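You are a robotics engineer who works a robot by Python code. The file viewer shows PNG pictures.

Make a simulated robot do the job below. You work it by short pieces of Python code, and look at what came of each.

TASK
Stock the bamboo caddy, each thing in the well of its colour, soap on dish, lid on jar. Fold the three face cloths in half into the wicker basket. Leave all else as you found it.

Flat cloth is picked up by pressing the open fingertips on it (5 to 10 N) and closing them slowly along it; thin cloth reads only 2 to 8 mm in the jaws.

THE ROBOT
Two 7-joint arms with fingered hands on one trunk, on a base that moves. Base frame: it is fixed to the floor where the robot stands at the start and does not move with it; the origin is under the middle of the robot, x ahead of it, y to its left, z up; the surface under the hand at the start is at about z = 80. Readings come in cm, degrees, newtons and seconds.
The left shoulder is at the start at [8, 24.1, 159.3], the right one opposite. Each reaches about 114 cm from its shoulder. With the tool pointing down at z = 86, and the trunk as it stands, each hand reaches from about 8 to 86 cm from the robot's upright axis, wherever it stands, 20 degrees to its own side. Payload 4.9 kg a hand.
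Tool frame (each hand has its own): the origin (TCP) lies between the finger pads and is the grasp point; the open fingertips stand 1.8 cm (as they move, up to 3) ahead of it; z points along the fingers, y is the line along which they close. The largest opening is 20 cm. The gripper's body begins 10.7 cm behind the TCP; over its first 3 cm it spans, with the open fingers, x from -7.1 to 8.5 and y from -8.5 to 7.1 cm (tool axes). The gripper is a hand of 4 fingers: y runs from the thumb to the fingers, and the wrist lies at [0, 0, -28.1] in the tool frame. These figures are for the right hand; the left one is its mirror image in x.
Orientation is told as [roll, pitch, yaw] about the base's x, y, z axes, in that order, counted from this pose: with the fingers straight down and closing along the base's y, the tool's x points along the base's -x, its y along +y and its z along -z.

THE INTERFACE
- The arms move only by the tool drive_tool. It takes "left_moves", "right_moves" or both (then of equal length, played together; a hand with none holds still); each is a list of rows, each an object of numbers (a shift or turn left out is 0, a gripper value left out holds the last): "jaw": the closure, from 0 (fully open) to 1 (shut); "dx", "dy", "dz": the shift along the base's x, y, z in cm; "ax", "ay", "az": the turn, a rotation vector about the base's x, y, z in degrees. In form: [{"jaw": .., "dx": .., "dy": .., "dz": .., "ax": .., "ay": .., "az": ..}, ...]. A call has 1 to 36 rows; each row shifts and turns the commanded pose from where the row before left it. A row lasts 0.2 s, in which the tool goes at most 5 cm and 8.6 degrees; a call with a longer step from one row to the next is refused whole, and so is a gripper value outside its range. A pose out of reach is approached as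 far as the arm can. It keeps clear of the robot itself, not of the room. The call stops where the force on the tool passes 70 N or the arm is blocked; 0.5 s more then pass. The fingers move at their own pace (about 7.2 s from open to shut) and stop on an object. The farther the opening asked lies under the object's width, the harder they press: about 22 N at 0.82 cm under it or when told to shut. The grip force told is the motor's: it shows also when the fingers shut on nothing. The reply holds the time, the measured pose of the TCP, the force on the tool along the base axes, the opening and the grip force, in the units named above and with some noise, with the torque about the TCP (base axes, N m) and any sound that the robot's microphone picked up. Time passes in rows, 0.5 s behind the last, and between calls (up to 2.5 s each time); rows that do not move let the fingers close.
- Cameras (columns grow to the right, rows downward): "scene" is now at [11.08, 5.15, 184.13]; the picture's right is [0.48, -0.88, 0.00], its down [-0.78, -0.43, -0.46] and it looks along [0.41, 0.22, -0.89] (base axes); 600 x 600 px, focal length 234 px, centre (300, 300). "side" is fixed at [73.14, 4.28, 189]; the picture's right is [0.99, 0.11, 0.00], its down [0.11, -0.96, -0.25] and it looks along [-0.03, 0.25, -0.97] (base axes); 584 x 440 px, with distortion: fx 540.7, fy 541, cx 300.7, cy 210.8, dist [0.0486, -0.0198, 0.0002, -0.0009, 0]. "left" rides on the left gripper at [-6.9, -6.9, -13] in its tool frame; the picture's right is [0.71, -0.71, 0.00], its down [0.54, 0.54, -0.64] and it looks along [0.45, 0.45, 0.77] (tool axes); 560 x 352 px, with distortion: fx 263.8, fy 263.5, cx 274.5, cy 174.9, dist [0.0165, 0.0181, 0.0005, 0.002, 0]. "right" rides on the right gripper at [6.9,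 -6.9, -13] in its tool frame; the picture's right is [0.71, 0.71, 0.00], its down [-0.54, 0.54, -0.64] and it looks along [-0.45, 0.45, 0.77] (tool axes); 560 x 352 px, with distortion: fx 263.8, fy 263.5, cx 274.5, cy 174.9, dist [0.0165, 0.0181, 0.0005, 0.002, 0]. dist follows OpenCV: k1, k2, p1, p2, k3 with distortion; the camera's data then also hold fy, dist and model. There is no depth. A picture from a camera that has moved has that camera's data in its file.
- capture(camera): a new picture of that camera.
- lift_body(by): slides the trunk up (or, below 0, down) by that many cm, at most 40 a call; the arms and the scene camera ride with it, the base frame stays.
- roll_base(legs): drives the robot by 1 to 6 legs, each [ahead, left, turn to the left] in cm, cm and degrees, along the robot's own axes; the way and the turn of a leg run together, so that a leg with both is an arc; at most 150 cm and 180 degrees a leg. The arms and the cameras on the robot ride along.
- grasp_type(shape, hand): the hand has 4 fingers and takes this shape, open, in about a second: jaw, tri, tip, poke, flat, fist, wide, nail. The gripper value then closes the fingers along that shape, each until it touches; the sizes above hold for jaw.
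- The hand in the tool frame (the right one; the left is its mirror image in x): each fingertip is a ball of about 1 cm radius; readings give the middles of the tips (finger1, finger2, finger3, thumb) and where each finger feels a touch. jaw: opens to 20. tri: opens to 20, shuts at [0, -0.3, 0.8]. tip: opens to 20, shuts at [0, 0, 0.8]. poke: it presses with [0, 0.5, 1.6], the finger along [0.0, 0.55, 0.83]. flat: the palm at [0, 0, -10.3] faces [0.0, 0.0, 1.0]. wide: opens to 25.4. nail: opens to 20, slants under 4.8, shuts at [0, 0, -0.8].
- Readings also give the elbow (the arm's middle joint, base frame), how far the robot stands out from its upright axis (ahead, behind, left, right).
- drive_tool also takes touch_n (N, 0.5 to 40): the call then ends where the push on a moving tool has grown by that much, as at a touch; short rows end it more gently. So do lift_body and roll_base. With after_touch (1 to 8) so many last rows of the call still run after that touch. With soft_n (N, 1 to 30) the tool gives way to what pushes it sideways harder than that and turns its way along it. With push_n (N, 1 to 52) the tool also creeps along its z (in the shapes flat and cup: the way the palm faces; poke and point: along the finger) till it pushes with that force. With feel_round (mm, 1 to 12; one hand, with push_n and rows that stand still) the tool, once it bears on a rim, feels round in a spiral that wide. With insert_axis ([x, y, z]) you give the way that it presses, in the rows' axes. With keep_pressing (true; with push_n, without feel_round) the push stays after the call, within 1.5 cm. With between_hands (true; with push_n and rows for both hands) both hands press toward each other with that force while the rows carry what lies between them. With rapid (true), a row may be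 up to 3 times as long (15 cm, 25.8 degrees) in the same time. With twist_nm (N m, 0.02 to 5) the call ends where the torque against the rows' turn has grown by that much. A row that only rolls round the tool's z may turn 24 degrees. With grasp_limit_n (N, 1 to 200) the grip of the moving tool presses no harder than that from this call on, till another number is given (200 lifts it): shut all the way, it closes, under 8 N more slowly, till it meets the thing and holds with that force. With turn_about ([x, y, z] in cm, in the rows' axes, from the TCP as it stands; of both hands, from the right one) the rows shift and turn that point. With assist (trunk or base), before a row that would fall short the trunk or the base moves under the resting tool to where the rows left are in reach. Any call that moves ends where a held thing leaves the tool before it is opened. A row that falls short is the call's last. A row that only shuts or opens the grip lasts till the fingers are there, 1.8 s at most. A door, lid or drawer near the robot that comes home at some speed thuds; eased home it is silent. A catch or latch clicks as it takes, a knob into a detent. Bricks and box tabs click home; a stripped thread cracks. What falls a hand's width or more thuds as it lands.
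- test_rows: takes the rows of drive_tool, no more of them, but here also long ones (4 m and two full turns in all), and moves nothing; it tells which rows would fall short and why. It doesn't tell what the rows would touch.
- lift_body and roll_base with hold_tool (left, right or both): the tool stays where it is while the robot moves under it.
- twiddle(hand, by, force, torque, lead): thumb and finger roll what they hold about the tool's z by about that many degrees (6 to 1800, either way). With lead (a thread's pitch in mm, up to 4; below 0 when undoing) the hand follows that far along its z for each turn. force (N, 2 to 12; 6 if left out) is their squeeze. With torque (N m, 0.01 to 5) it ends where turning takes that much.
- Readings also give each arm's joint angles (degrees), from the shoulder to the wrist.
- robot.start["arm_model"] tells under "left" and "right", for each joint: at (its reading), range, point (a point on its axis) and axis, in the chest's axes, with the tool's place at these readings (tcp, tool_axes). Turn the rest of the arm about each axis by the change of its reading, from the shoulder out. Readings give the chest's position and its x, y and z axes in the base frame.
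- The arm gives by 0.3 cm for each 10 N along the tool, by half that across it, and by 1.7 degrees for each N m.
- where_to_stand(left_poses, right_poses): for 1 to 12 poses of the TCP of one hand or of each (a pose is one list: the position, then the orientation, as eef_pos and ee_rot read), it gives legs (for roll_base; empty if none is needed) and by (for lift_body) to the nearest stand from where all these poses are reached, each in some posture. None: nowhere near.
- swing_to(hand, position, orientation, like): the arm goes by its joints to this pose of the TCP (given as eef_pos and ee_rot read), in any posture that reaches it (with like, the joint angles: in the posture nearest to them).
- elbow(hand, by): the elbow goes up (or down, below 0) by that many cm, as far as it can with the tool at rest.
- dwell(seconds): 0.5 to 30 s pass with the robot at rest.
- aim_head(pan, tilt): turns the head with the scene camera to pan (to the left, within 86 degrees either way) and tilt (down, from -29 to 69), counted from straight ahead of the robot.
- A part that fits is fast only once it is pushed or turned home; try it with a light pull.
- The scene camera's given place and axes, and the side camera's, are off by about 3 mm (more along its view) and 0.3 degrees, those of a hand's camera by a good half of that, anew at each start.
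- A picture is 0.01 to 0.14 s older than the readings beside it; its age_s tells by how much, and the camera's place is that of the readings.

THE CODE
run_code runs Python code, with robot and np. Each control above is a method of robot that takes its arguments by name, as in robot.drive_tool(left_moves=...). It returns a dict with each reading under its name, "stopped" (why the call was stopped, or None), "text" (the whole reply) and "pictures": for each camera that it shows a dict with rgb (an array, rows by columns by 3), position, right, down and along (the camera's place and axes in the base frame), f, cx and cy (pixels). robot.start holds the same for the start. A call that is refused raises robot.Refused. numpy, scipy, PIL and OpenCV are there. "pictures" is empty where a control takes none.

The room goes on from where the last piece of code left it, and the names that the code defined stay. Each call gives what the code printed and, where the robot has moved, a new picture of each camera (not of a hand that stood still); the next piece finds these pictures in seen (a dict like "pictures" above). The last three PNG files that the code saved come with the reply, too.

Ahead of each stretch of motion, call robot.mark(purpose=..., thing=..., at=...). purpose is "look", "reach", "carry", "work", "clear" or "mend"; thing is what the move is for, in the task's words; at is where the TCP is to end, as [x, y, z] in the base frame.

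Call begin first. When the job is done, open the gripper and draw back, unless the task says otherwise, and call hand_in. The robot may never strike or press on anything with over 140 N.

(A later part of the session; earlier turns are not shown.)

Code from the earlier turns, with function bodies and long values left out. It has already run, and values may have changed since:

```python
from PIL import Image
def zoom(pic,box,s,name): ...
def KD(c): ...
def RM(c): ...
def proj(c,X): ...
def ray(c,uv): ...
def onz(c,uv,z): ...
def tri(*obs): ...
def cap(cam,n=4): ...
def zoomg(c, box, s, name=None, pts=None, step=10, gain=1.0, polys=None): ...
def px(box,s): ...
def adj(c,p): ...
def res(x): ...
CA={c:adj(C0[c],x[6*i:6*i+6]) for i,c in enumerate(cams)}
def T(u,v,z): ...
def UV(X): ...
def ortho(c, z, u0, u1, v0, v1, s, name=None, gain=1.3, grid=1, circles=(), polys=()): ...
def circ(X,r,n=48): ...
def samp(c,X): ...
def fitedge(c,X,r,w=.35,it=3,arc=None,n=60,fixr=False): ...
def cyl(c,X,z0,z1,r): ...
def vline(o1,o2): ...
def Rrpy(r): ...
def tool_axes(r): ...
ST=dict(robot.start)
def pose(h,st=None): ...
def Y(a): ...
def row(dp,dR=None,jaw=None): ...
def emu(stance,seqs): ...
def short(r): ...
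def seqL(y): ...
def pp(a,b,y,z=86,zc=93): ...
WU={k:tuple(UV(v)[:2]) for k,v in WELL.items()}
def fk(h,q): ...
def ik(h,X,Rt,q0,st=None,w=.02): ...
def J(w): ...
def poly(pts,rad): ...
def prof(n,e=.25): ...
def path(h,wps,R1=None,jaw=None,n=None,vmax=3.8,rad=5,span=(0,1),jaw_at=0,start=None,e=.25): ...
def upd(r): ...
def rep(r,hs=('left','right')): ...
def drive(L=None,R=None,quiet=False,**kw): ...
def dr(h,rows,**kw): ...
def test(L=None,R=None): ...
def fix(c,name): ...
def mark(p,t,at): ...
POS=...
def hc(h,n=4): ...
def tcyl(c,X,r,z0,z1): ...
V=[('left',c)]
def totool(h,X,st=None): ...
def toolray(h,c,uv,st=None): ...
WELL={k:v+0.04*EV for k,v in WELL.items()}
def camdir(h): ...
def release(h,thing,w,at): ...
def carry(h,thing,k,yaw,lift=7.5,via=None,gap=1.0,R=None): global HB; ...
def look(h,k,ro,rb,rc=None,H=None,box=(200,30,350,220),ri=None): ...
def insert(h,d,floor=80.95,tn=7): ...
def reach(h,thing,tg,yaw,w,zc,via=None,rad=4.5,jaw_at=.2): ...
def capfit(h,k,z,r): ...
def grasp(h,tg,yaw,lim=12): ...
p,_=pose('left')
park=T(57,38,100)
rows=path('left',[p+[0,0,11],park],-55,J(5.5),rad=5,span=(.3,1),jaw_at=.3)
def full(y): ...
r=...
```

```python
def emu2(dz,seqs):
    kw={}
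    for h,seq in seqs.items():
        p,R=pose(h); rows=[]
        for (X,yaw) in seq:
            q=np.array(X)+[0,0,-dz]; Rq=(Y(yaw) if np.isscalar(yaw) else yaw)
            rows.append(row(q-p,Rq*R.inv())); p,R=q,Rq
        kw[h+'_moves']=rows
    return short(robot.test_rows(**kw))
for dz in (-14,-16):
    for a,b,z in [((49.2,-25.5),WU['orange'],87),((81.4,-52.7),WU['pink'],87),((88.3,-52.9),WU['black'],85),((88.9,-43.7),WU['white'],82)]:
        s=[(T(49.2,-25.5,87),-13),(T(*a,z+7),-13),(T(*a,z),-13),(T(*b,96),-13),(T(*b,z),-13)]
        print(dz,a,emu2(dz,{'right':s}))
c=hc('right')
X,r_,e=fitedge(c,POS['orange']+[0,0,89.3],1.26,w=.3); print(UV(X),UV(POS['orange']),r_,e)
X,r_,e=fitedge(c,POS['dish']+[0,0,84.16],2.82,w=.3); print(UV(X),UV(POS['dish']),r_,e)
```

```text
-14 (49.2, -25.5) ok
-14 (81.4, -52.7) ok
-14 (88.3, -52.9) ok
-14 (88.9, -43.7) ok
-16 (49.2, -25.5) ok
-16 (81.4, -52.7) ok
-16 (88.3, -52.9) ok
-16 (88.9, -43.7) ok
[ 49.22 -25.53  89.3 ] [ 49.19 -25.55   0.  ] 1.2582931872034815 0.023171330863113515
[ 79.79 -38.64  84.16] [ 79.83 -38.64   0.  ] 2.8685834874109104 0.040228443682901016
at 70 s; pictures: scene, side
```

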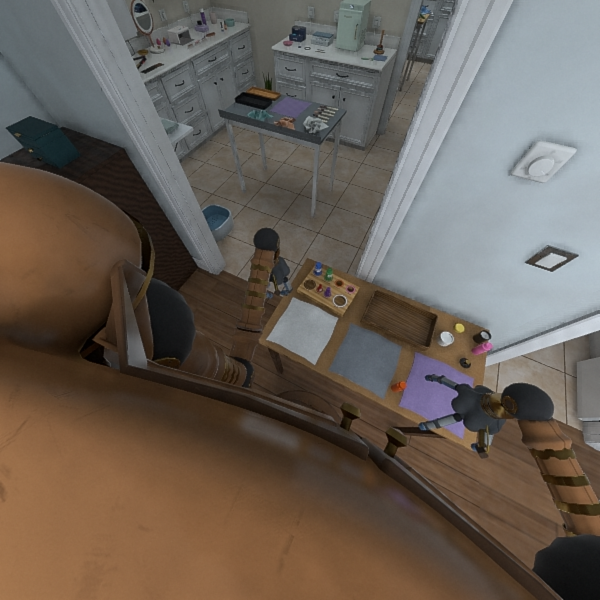

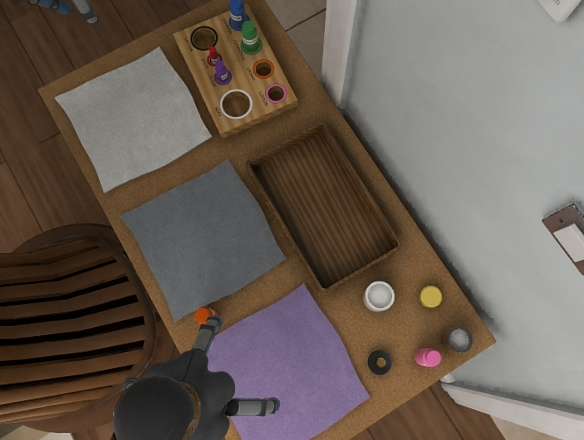

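```python
POS['orange']=T(49.21,-25.54,0)
rows=path('right',[POS['orange']+[0,0,102]],-13,J(5.4),n=22); print(test(R=rows))
drive(R=rows)
p,_=pose('right')
if np.linalg.norm((p-POS['orange'])[:2])<.4 and ST['right_grip_width']<7.5:
    r=robot.lift_body(by=-15); upd(r); rep(r)
    c,X=capfit('right','orange',89.3,1.26)
```

```text
ok
t 75.1 stopped: None
right uvz [ 49.1  -25.46 102.09] rot [-0.2, 0.2, -13.1] F [-2.1, -1.0, -1.1] tq [0.19, -0.45, -0.03] w 5.43 gf 0.0 
   tips [[3.62, 0.01, 0.8], [-0.08, 3.65, 0.84], [-3.64, 0.01, 0.79], [0.0, -3.67, 0.86]] 
   q [86.0, 49.9, -121.4, 130.9, 41.3, -97.0, 12.1]
   right joints allow a turn about the tool's z of : [180.0, -230.0]
t 77.5 stopped: None
left uvz [58.05 36.42 85.03] rot [0.1, 0.1, -56.5] F [-1.2, 1.3, -0.5] tq [-0.33, -0.37, -0.01] w 5.46 gf 0.0 
   tips [[-3.63, 0.06, 0.84], [-0.03, 3.75, 0.84], [3.68, -0.05, 0.82], [-0.03, -3.82, 0.75]] 
   q [-24.1, -1.0, 41.2, 116.3, 0.7, -115.4, -18.9]
right uvz [ 49.07 -25.48  87.16] rot [-0.2, 0.2, -13.1] F [-0.5, 1.9, -0.3] tq [-0.4, -0.11, 0.05] w 5.43 gf 0.0 
   tips [[3.62, 0.01, 0.8], [-0.08, 3.65, 0.84], [-3.64, 0.01, 0.79], [0.0, -3.67, 0.86]] 
   q [86.2, 49.6, -121.4, 130.9, 41.1, -97.3, 11.8]
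top [ 49.14 -25.46  89.3 ] 1.253 0.016 tcp [ 49.07 -25.48  87.16]
at 78 s; pictures: scene, right, left, side
```

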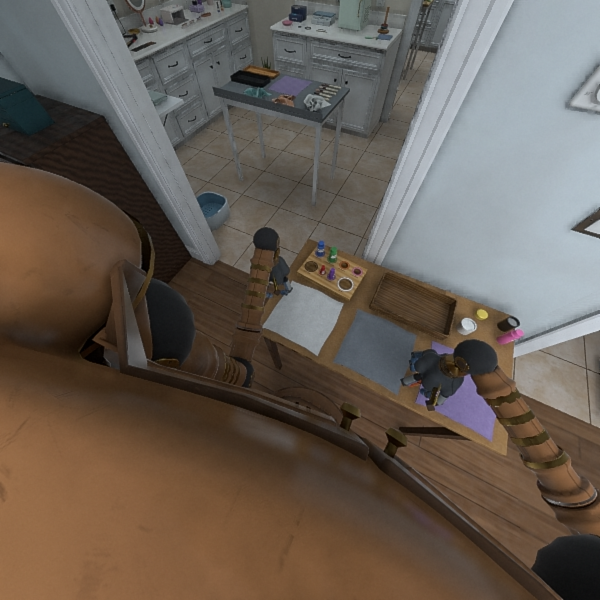

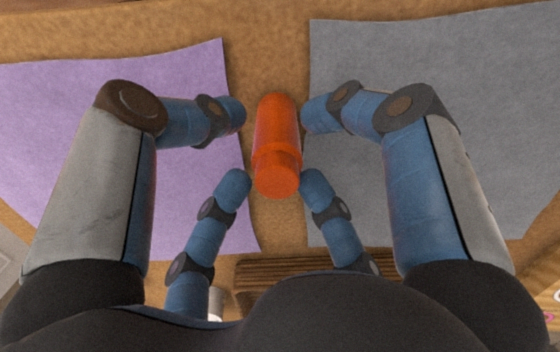

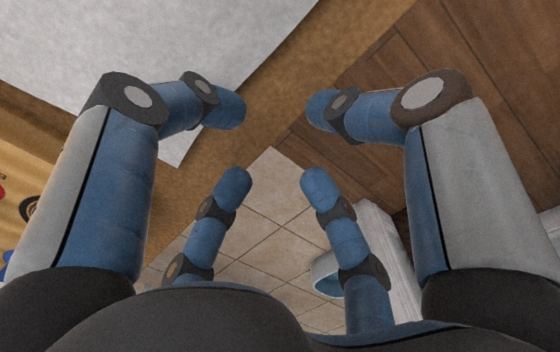

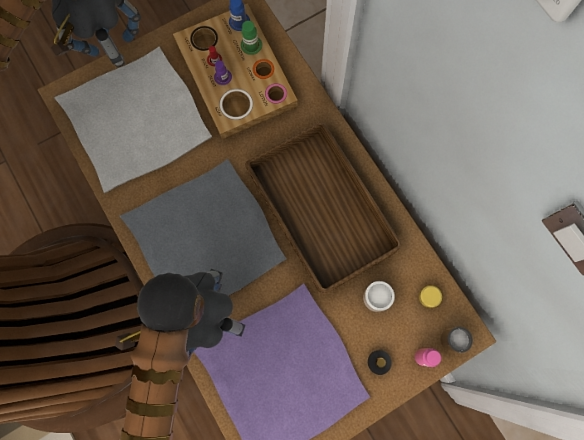

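```python
grasp('right',T(49.16,-25.5,87.0),-13)
assert ST['right_finger_force']>4
carry('right','orange shower bottle','orange',-13)
d=look('right','orange',2.34,1.57,1.26,9.0)
```

```text
t 79.6 stopped: None
right uvz [ 49.22 -25.51  86.94] rot [0.1, -0.3, -13.1] F [-1.6, 0.2, 0.6] tq [0.03, -0.31, 0.03] w 2.97 gf 8.6 
   tips [[2.36, -0.06, 0.77], [0.0, 2.22, 0.8], [-2.31, -0.02, 0.75], [0.01, -2.38, 0.73]] 
   q [86.3, 49.7, -121.8, 130.9, 40.3, -96.8, 11.9]
   right_touch : [[1.54, -0.06, 0.82], [0.12, 1.48, 0.86], [-1.61, 0.01, 0.83], [0.0, -1.65, 0.75]]
   right joints allow a turn about the tool's z of : [180.0, -230.0]
20 ok
t 84.9 stopped: None
right uvz [84.07 15.34 90.75] rot [0.0, 0.2, -12.7] F [-1.2, -0.3, -0.3] tq [0.12, -0.24, 0.03] w 2.9 gf 12.1 
   tips [[2.36, -0.06, 0.77], [0.0, 2.22, 0.8], [-2.31, -0.02, 0.75], [-0.03, -2.34, 0.68]] 
   q [-7.0, 64.9, -76.1, 49.1, 62.3, -83.2, 12.8]
   right_touch : [[1.59, -0.16, 0.87], [0.06, 1.55, 0.92], [-1.65, 0.01, 0.65], [0.0, -1.62, 0.64]]
   right joints allow a turn about the tool's z of : [170.0, -180.0]
ring free [84.06 15.4  83.15] 2.35 0.008
ring [84.05 15.4  83.15] model [84.01 15.27 83.15] 0.006
foot [84.02 15.29 84.11] 0.014 tcp [84.07 15.34 90.75]
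cap [84.13 15.09 93.11] 1.276 0.022
corr uv [0.03 0.11 0.  ]
at 85 s; pictures: scene, right, side, a.png
```

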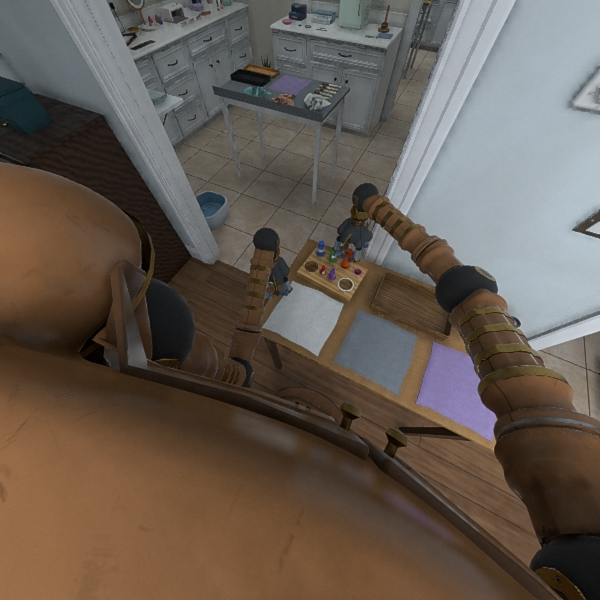

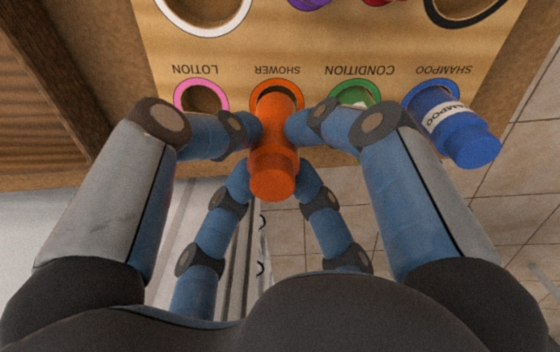

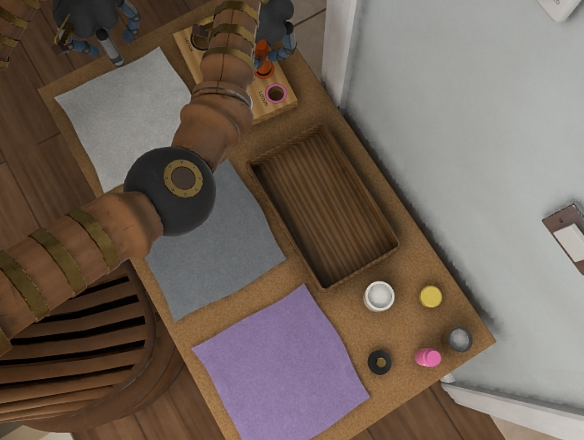

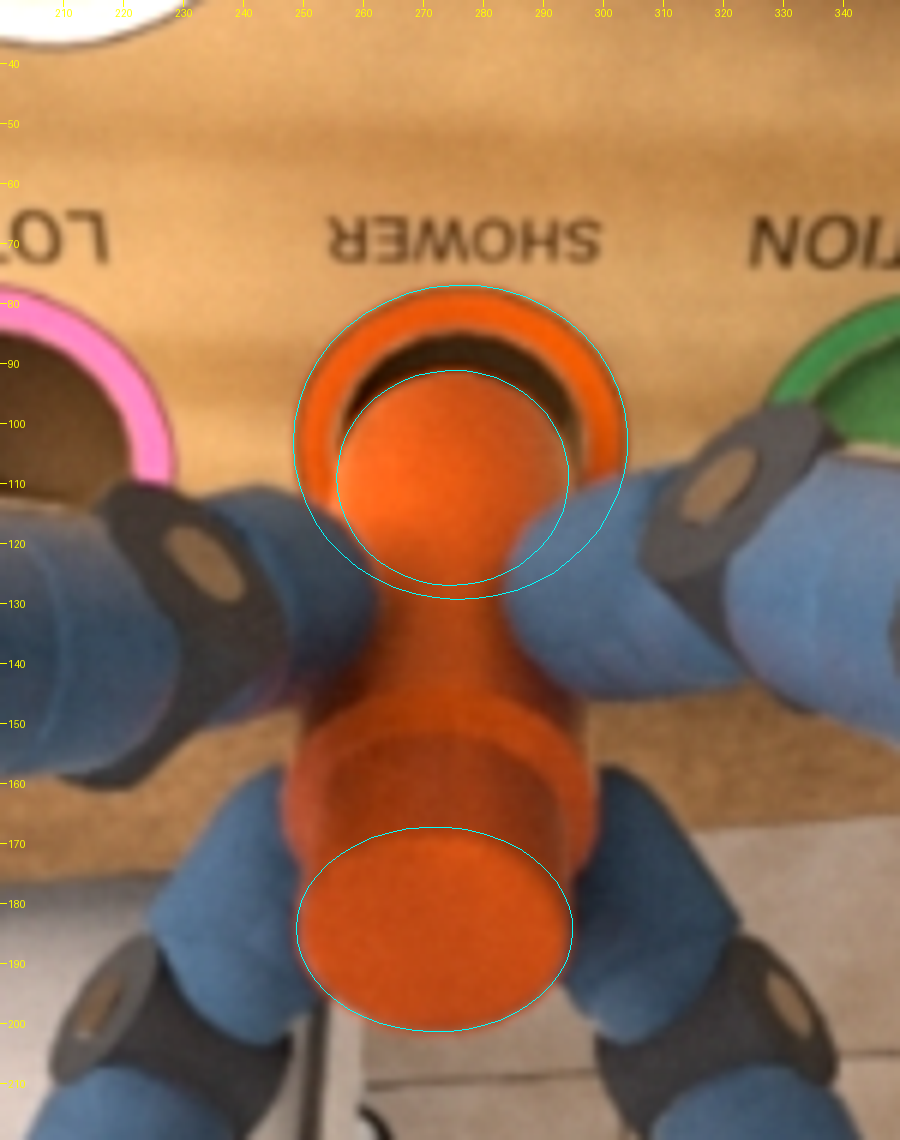

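```python
r=insert('right',T(0,.11,0),floor=81.0)
```

```text
t 87.0 stopped: None
right uvz [84.06 15.44 87.64] rot [0.0, 0.2, -12.6] F [-1.2, 1.3, 5.5] tq [-0.22, -0.2, 0.04] w 2.93 gf 12.1 
   tips [[2.36, -0.06, 0.77], [0.0, 2.22, 0.8], [-2.14, -0.01, 0.83], [-0.03, -2.34, 0.68]] 
   q [-9.1, 63.4, -75.7, 44.4, 61.5, -80.2, 10.6]
   right_touch : [[1.58, -0.08, 0.82], [0.07, 1.59, 0.8], [-1.59, -0.08, 0.71], [0.0, -1.55, 0.66]]
   right joints allow a turn about the tool's z of : [170.0, -180.0]
foot z 81.0
at 87 s; pictures: scene, right, side
```

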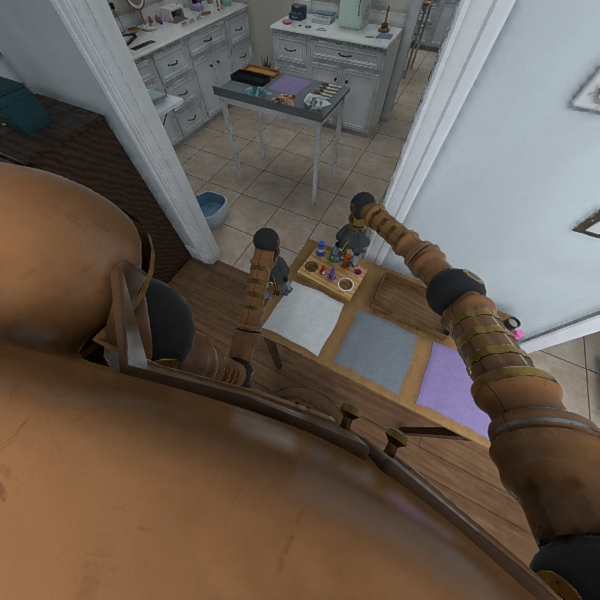

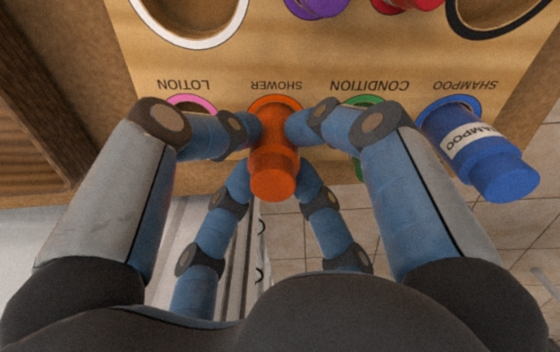

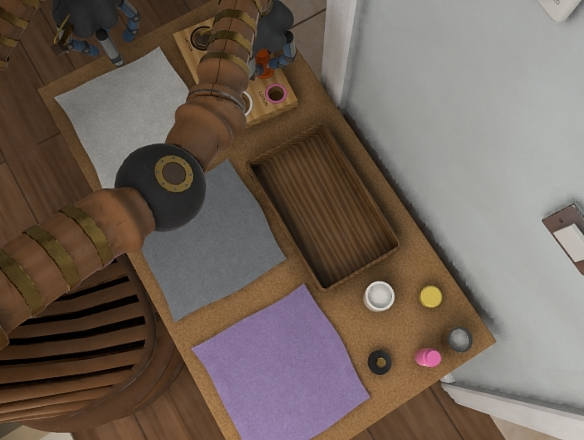

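```python
p,_=pose('right')
release('right','orange shower bottle',4.8,p+[0,0,7])
tg=POS['pink']+[0,0,87.0]
reach('right','pink lotion bottle',tg,-13,5.4,97,via=[T(79,-20,0)])
c,X=capfit('right','pink',89.3,1.26)
```

```text
28 ok
t 94.3 stopped: None
right uvz [ 81.36 -52.83  87.03] rot [0.2, -0.1, -13.1] F [-1.0, 1.6, 0.4] tq [-0.34, -0.31, -0.11] w 5.32 gf 0.0 
   tips [[3.72, 0.0, 0.82], [0.03, 3.69, 0.79], [-3.67, 0.01, 0.77], [0.05, -3.63, 0.81]] 
   q [58.3, 61.8, -86.9, 67.6, 62.6, -81.7, -31.1]
   right joints allow a turn about the tool's z of : [220.0, -140.0]
top [ 81.54 -52.69  89.3 ] 1.241 0.012 tcp [ 81.36 -52.83  87.03]
at 94 s; pictures: scene, right, side
```

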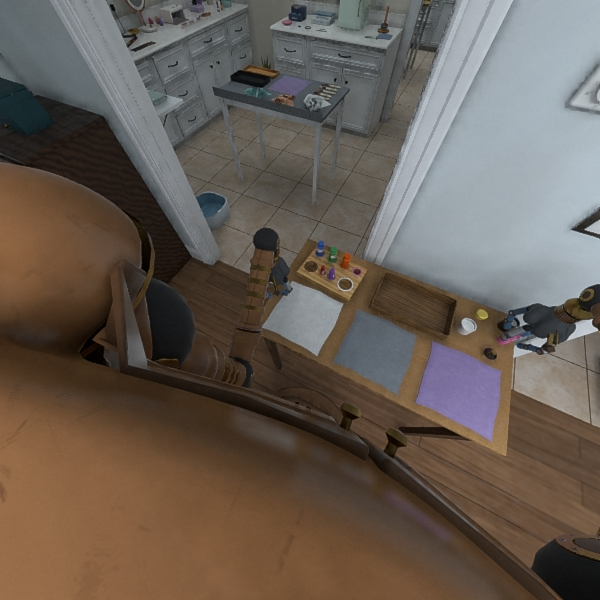

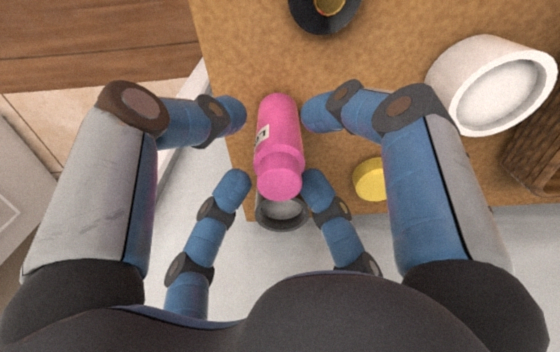

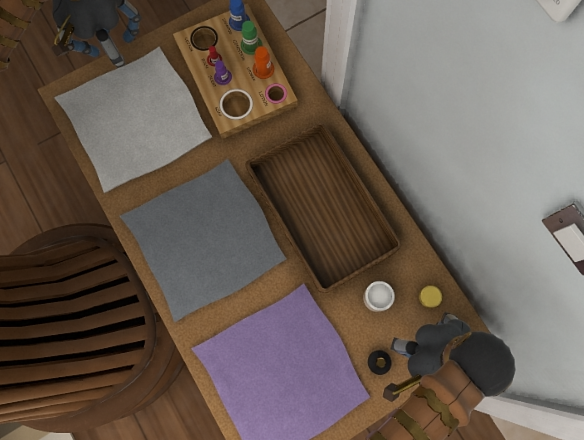

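```python
CP=hc('right',6)
grasp('right',T(81.5,-52.7,86.95),-13)
assert ST['right_finger_force']>4
for k in WELL: WELL[k]=WELL[k]+T(0.02,.1,0)
carry('right','pink lotion bottle','pink',-13,via=[T(79.5,-20,0)])
d=look('right','pink',2.34,1.57,1.26,9.0)
po=[proj(CP,circ(POS['dish']+[0,0,z],r)) for z,r in[(84.16,2.82),(80.3,2.82),(84.16,2.3)]]+[proj(CP,circ(POS['jar']+[0,0,85.34],2.25))]
zoomg(CP,(240,0,560,250),4,'b.png',polys=po,step=20,gain=.9)
```

```text
t 96.7 stopped: None
right uvz [ 81.57 -52.49  86.91] rot [-0.3, 0.1, -13.1] F [-1.0, 0.6, 0.6] tq [-0.17, -0.33, -0.04] w 2.6 gf 8.7 
   tips [[2.25, 0.01, 0.92], [-0.04, 2.27, 0.85], [-2.45, 0.03, 0.82], [-0.04, -2.27, 0.78]] 
   q [57.5, 61.8, -86.8, 66.9, 62.6, -82.0, -30.9]
   right_touch : [[1.5, 0.07, 0.94], [-0.18, 1.63, 0.99], [-1.7, -0.09, 0.8], [0.02, -1.57, 0.81]]
   right joints allow a turn about the tool's z of : [220.0, -140.0]
23 ok
t 102.5 stopped: None
right uvz [83.56  8.9  90.79] rot [0.2, 0.3, -12.7] F [-2.5, 0.2, -0.3] tq [-0.09, -0.62, 0.01] w 2.62 gf 11.8 
   tips [[2.21, 0.05, 0.85], [-0.04, 2.27, 0.85], [-2.32, -0.04, 0.78], [0.0, -2.14, 0.79]] 
   q [3.4, 62.5, -78.3, 61.0, 60.6, -85.8, 13.9]
   right_touch : [[1.54, 0.16, 0.92], [-0.11, 1.62, 0.81], [-1.65, -0.05, 0.71], [-0.06, -1.56, 0.82]]
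   right joints allow a turn about the tool's z of : [170.0, -190.0]
ring free [83.56  9.04 83.15] 2.237 0.008
ring [83.68  9.04 83.15] model [83.58  8.99 83.15] 0.023
foot [83.66  8.79 84.18] 0.017 tcp [83.56  8.9  90.79]
cap [83.75  8.66 93.18] 1.274 0.014
corr uv [0.02 0.25 0.  ]
at 103 s; pictures: scene, right, side, a.png, b.png
```

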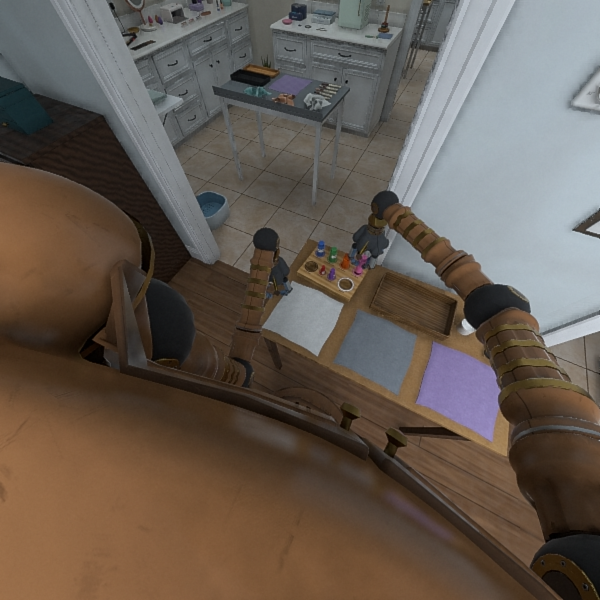

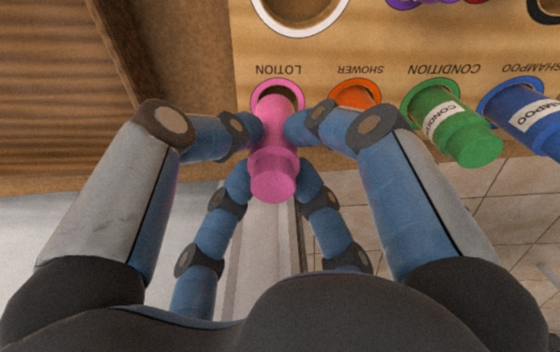

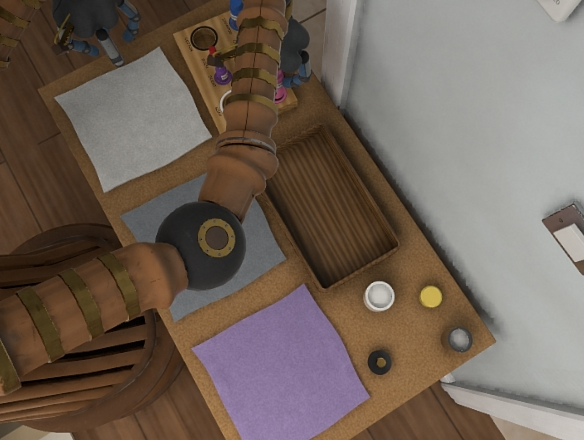

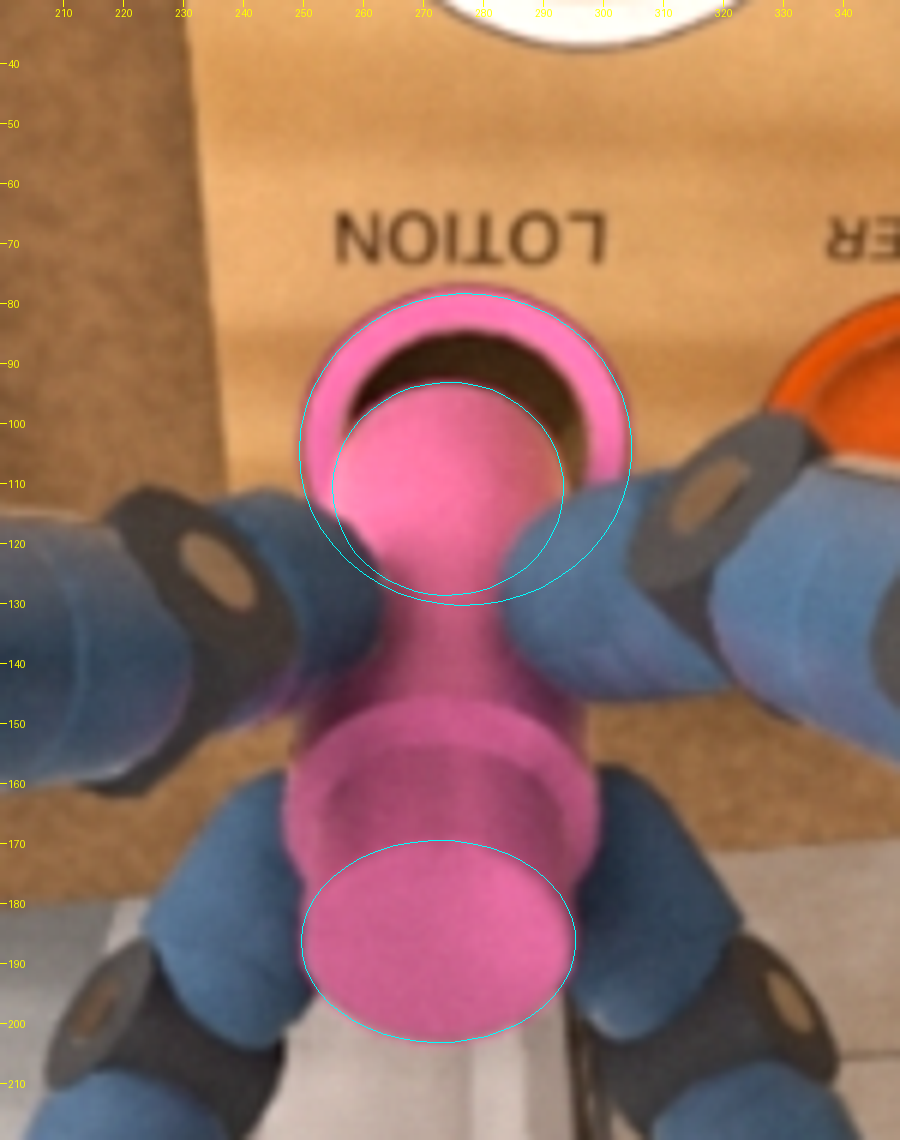

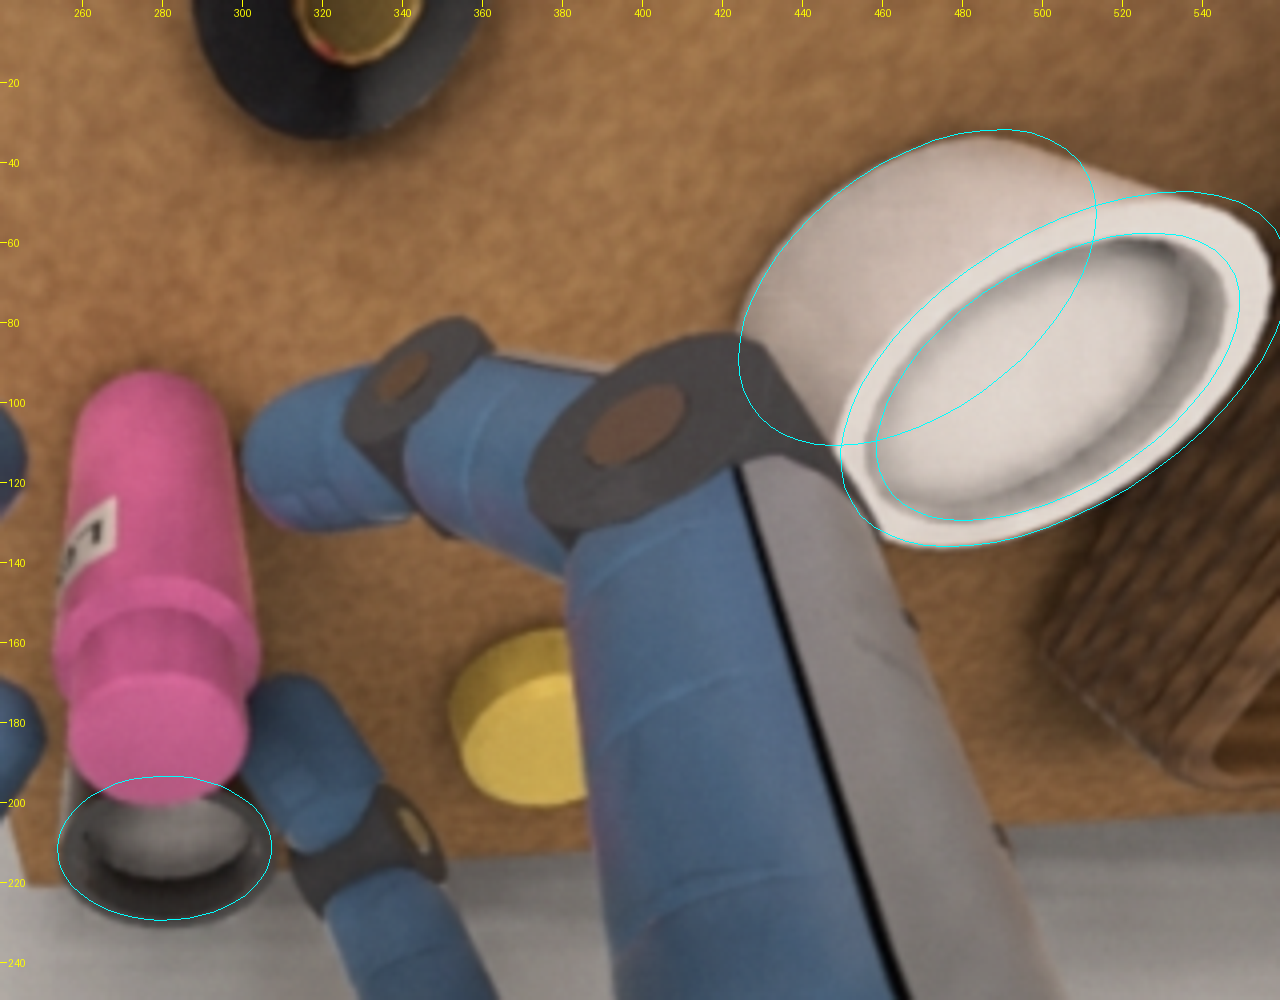

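```python
r=insert('right',T(-.09,.25,0),floor=81.0)
```

```text
t 104.6 stopped: None
right uvz [83.47  9.25 87.6 ] rot [0.0, -0.2, -12.6] F [-1.2, 1.5, 3.1] tq [-0.27, -0.13, -0.01] w 2.62 gf 11.6 
   tips [[2.21, 0.05, 0.85], [-0.04, 2.27, 0.85], [-2.32, -0.04, 0.78], [0.0, -2.14, 0.79]] 
   q [1.4, 60.9, -78.3, 57.1, 59.2, -83.2, 12.6]
   right_touch : [[1.65, 0.03, 0.86], [-0.08, 1.66, 0.87], [-1.62, 0.05, 0.66], [-0.07, -1.61, 0.87]]
   right joints allow a turn about the tool's z of : [170.0, -180.0]
foot z 80.99
at 105 s; pictures: scene, right, side
```

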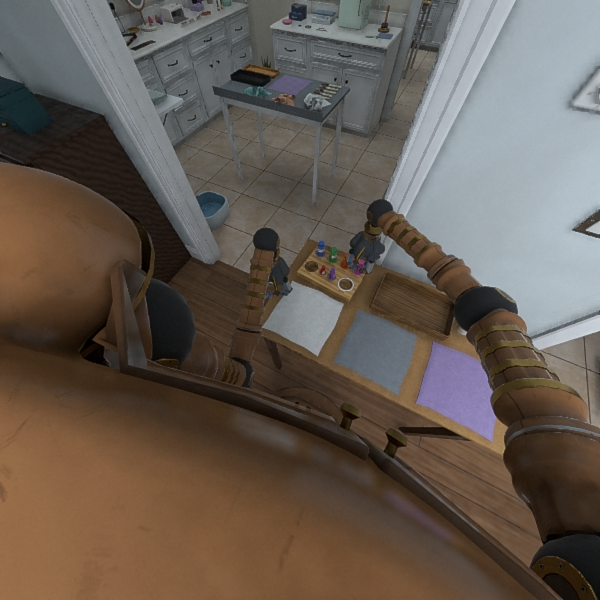

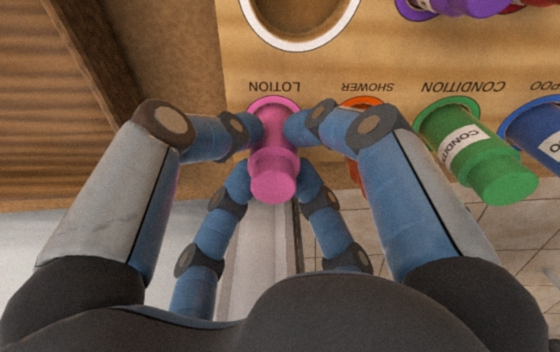

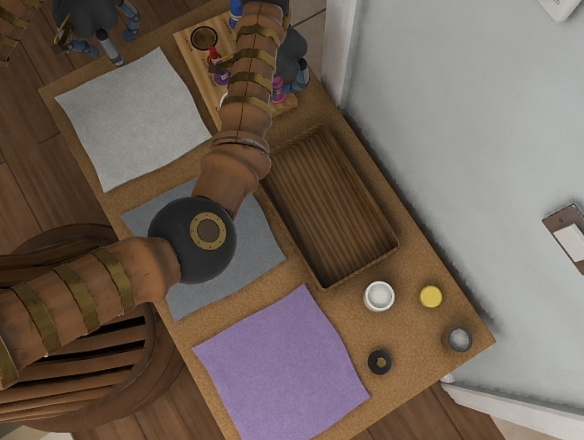

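```python
def rect(cu,cv,a,b,ang,z,rr=.0,n=12):
    pts=[]
    for (su,sv,a0) in [(1,1,0),(-1,1,90),(-1,-1,180),(1,-1,270)]:
        for t in np.radians(np.linspace(a0,a0+90,6)): pts.append((su*(a-rr)+rr*np.cos(t),sv*(b-rr)+rr*np.sin(t)))
    pts.append(pts[0]); q=[]
    for i in range(len(pts)-1):
        for t in np.linspace(0,1,n,endpoint=False): q.append(np.array(pts[i])*(1-t)+np.array(pts[i+1])*t)
    q=np.array(q); ca,sa=np.cos(np.radians(ang)),np.sin(np.radians(ang))
    return np.array([T(cu+ca*x-sa*y,cv+sa*x+ca*y,z) for x,y in q])
zb=84.6
ims=[ortho(c,zb,66,92,-38,2,17,gain=g,grid=2) for c,g in[(CA['side'],1.8),(V[0][1],1.8),(CA['right'],1.5),(CP,1.5)]]
W_,H_=ims[0].size; im=Image.new('RGB',(2*W_,2*H_))
for i,m in enumerate(ims): im.paste(m,((i%2)*W_,(i//2)*H_))
im.save('a.png')
```

```text
at 105 s; pictures: a.png
```

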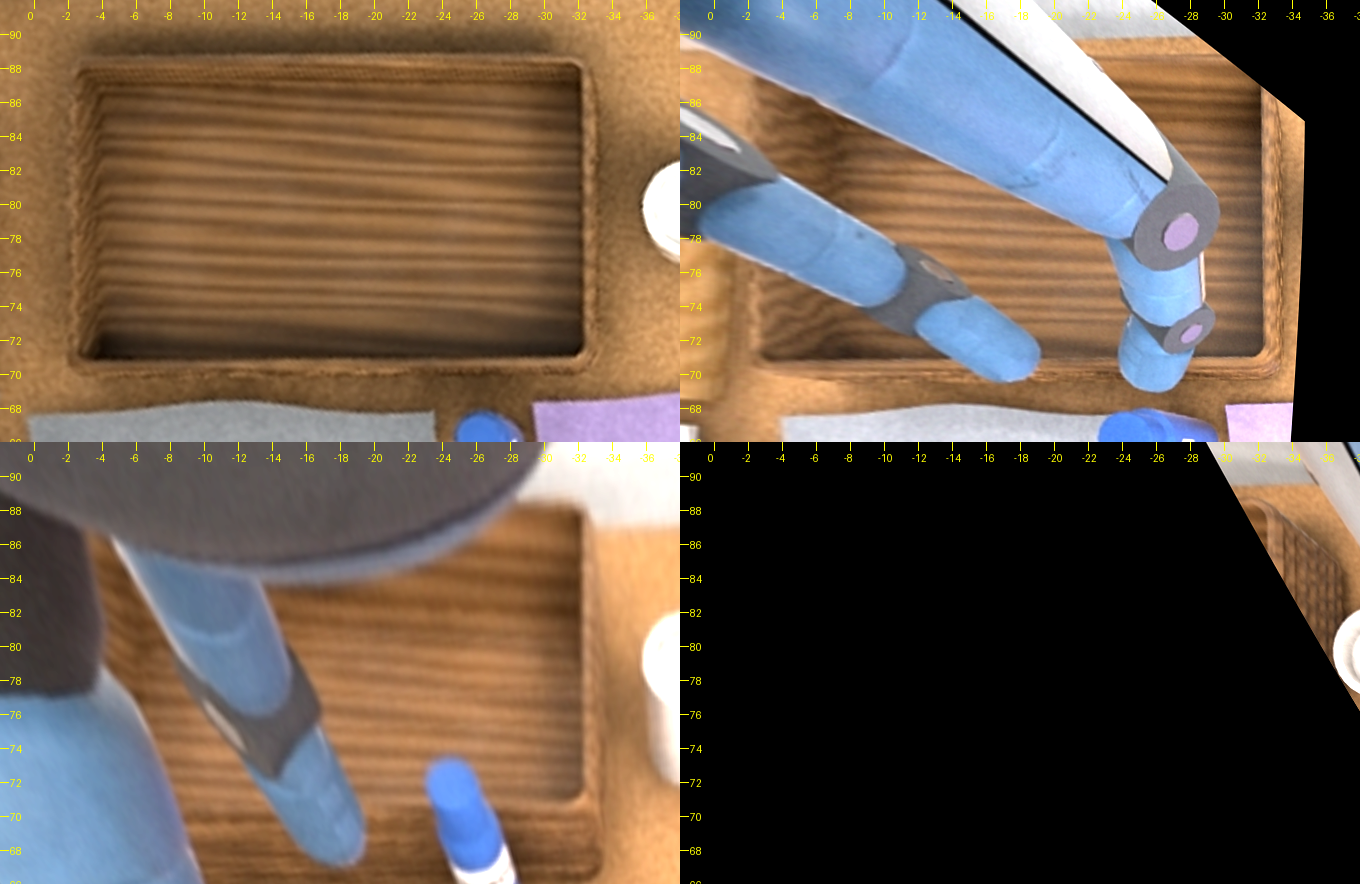

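```python
p,_=pose('right')
release('right','pink lotion bottle',4.8,p+[0,0,7])
tg=POS['dish']+[0,0,86.6]
reach('right','soap dish',tg,-8.7,6.7,96.5,rad=5,jaw_at=.25)
c=hc('right',4); a=camdir('right')
X,r_,e=fitedge(c,POS['dish']+[0,0,84.12],2.25,w=.25); print('inner',UV(X),r_,e)
X2,r2,e=fitedge(c,POS['dish']+[0,0,84.12],2.78,w=.25,arc=(a+150,a+210)); print('outer',UV(X2),r2,e)
F,rf,e=fitedge(c,POS['dish']+[0,0,80.3],2.78,w=.25,arc=(a-50,a+50),fixr=True); print('foot',UV(F),rf,e)
zoomg(c,(170,40,380,220),5,'a.png',polys=[proj(c,circ(X,r_)),proj(c,circ(X,2.78)),proj(c,circ(F,2.78))],gain=.9)
```

```text
21 ok
t 111.2 stopped: None
right uvz [ 79.83 -38.58  86.62] rot [0.2, 0.3, -8.9] F [-2.3, -0.4, -1.5] tq [0.02, -0.5, 0.04] w 6.69 gf 0.1 
   tips [[4.24, 0.03, 0.79], [-0.01, 4.31, 0.79], [-4.33, 0.02, 0.88], [0.02, -4.28, 0.78]] 
   q [55.3, 58.4, -89.7, 80.7, 58.8, -85.1, -18.9]
   right joints allow a turn about the tool's z of : [210.0, -160.0]
inner [ 79.8  -38.67  84.12] 2.3235801424625153 0.06902504527492459
outer [ 78.81 -38.27  84.12] 3.82846830560996 0.03868448275591496
foot [ 79.84 -38.45  80.3 ] 2.78 0.059630853567808506
at 111 s; pictures: scene, right, side, a.png
```

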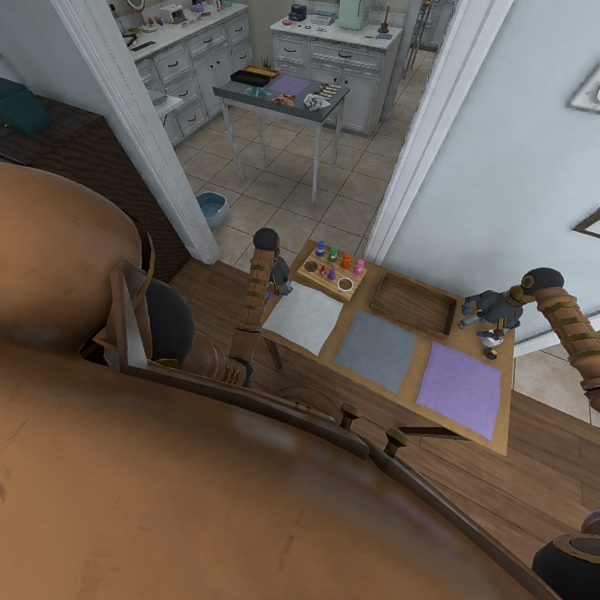

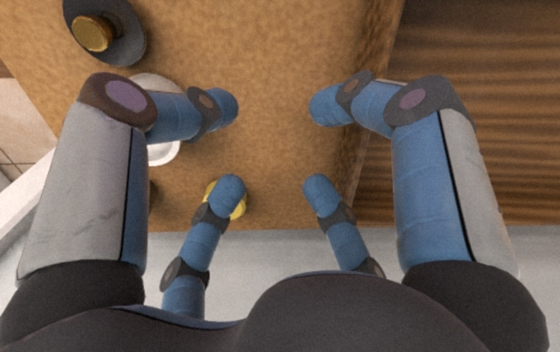

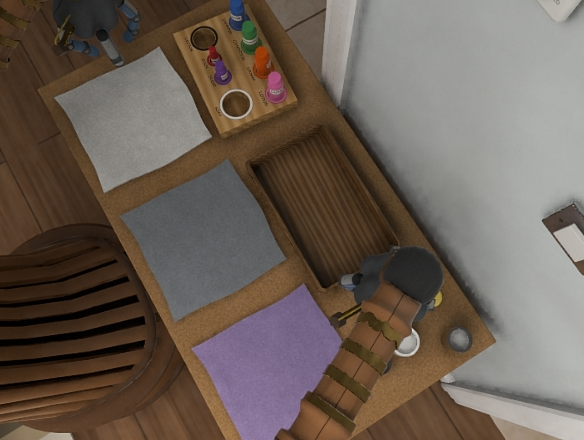

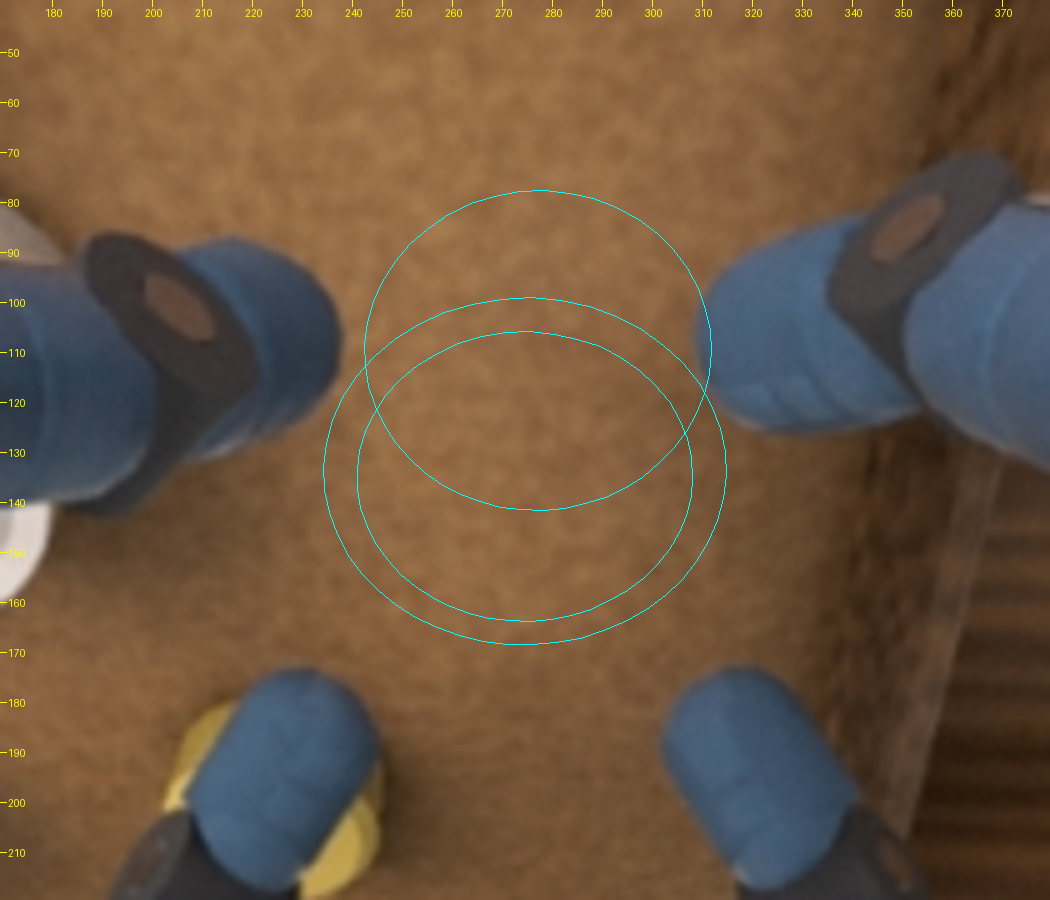

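```python
print(ST['text'][-600:])
s=fix(cap('side'),'side'); sc=fix(cap('scene'),'scene')
zoomg(s,(340,260,500,400),7,'a.png',gain=1.3,pts=proj(s,[POS['lid']+[0,0,83],POS['jar']+[0,0,85.34],POS['soap']+[0,0,81.8]]))
zoomg(sc,(450,280,550,380),10,'b.png',gain=1.3)
zoomg(c,(40,0,280,240),4.5,'c.png',step=20,polys=[proj(c,circ(POS['lid']+[0,0,83],.86)),proj(c,circ(POS['lid']+[0,0,80.9],2.28)),proj(c,circ(POS['soap']+[0,0,81.83],2.08))])
print(UV(onz(s,(405,342),84.12)))
```

```text
t_grip_width: 6.69
right_finger_force: 0.1
right_shape: jaw
right_fingertips: [[4.24, 0.03, 0.79], [-0.01, 4.31, 0.79], [-4.33, 0.02, 0.88], [0.02, -4.28, 0.78]]
right_joint angles: [55.3, 58.4, -89.7, 80.7, 58.8, -85.1, -18.9]
right_elbow: [64.7, -18.7, 120.5]
right joints allow a turn about the tool's z of: [210.0, -160.0]
trunk travel left (down, up): [-45.7, 38.3]
robot x, y, heading: [6.64, 5.14, 35.8]
stands out: [79.0, 30.0, 46.0, 62.0]
chest position: [7.41, 5.46, 143.9]
chest axes: [[0.814, 0.5809, -0.0037], [-0.5809, 0.814, 0.0008], [0.0035, 0.0015, 1.0]]
head pan, tilt: [28.8, 61.4]
[ 79.38 -48.4   84.12]
at 111 s; pictures: a.png, b.png, c.png
```

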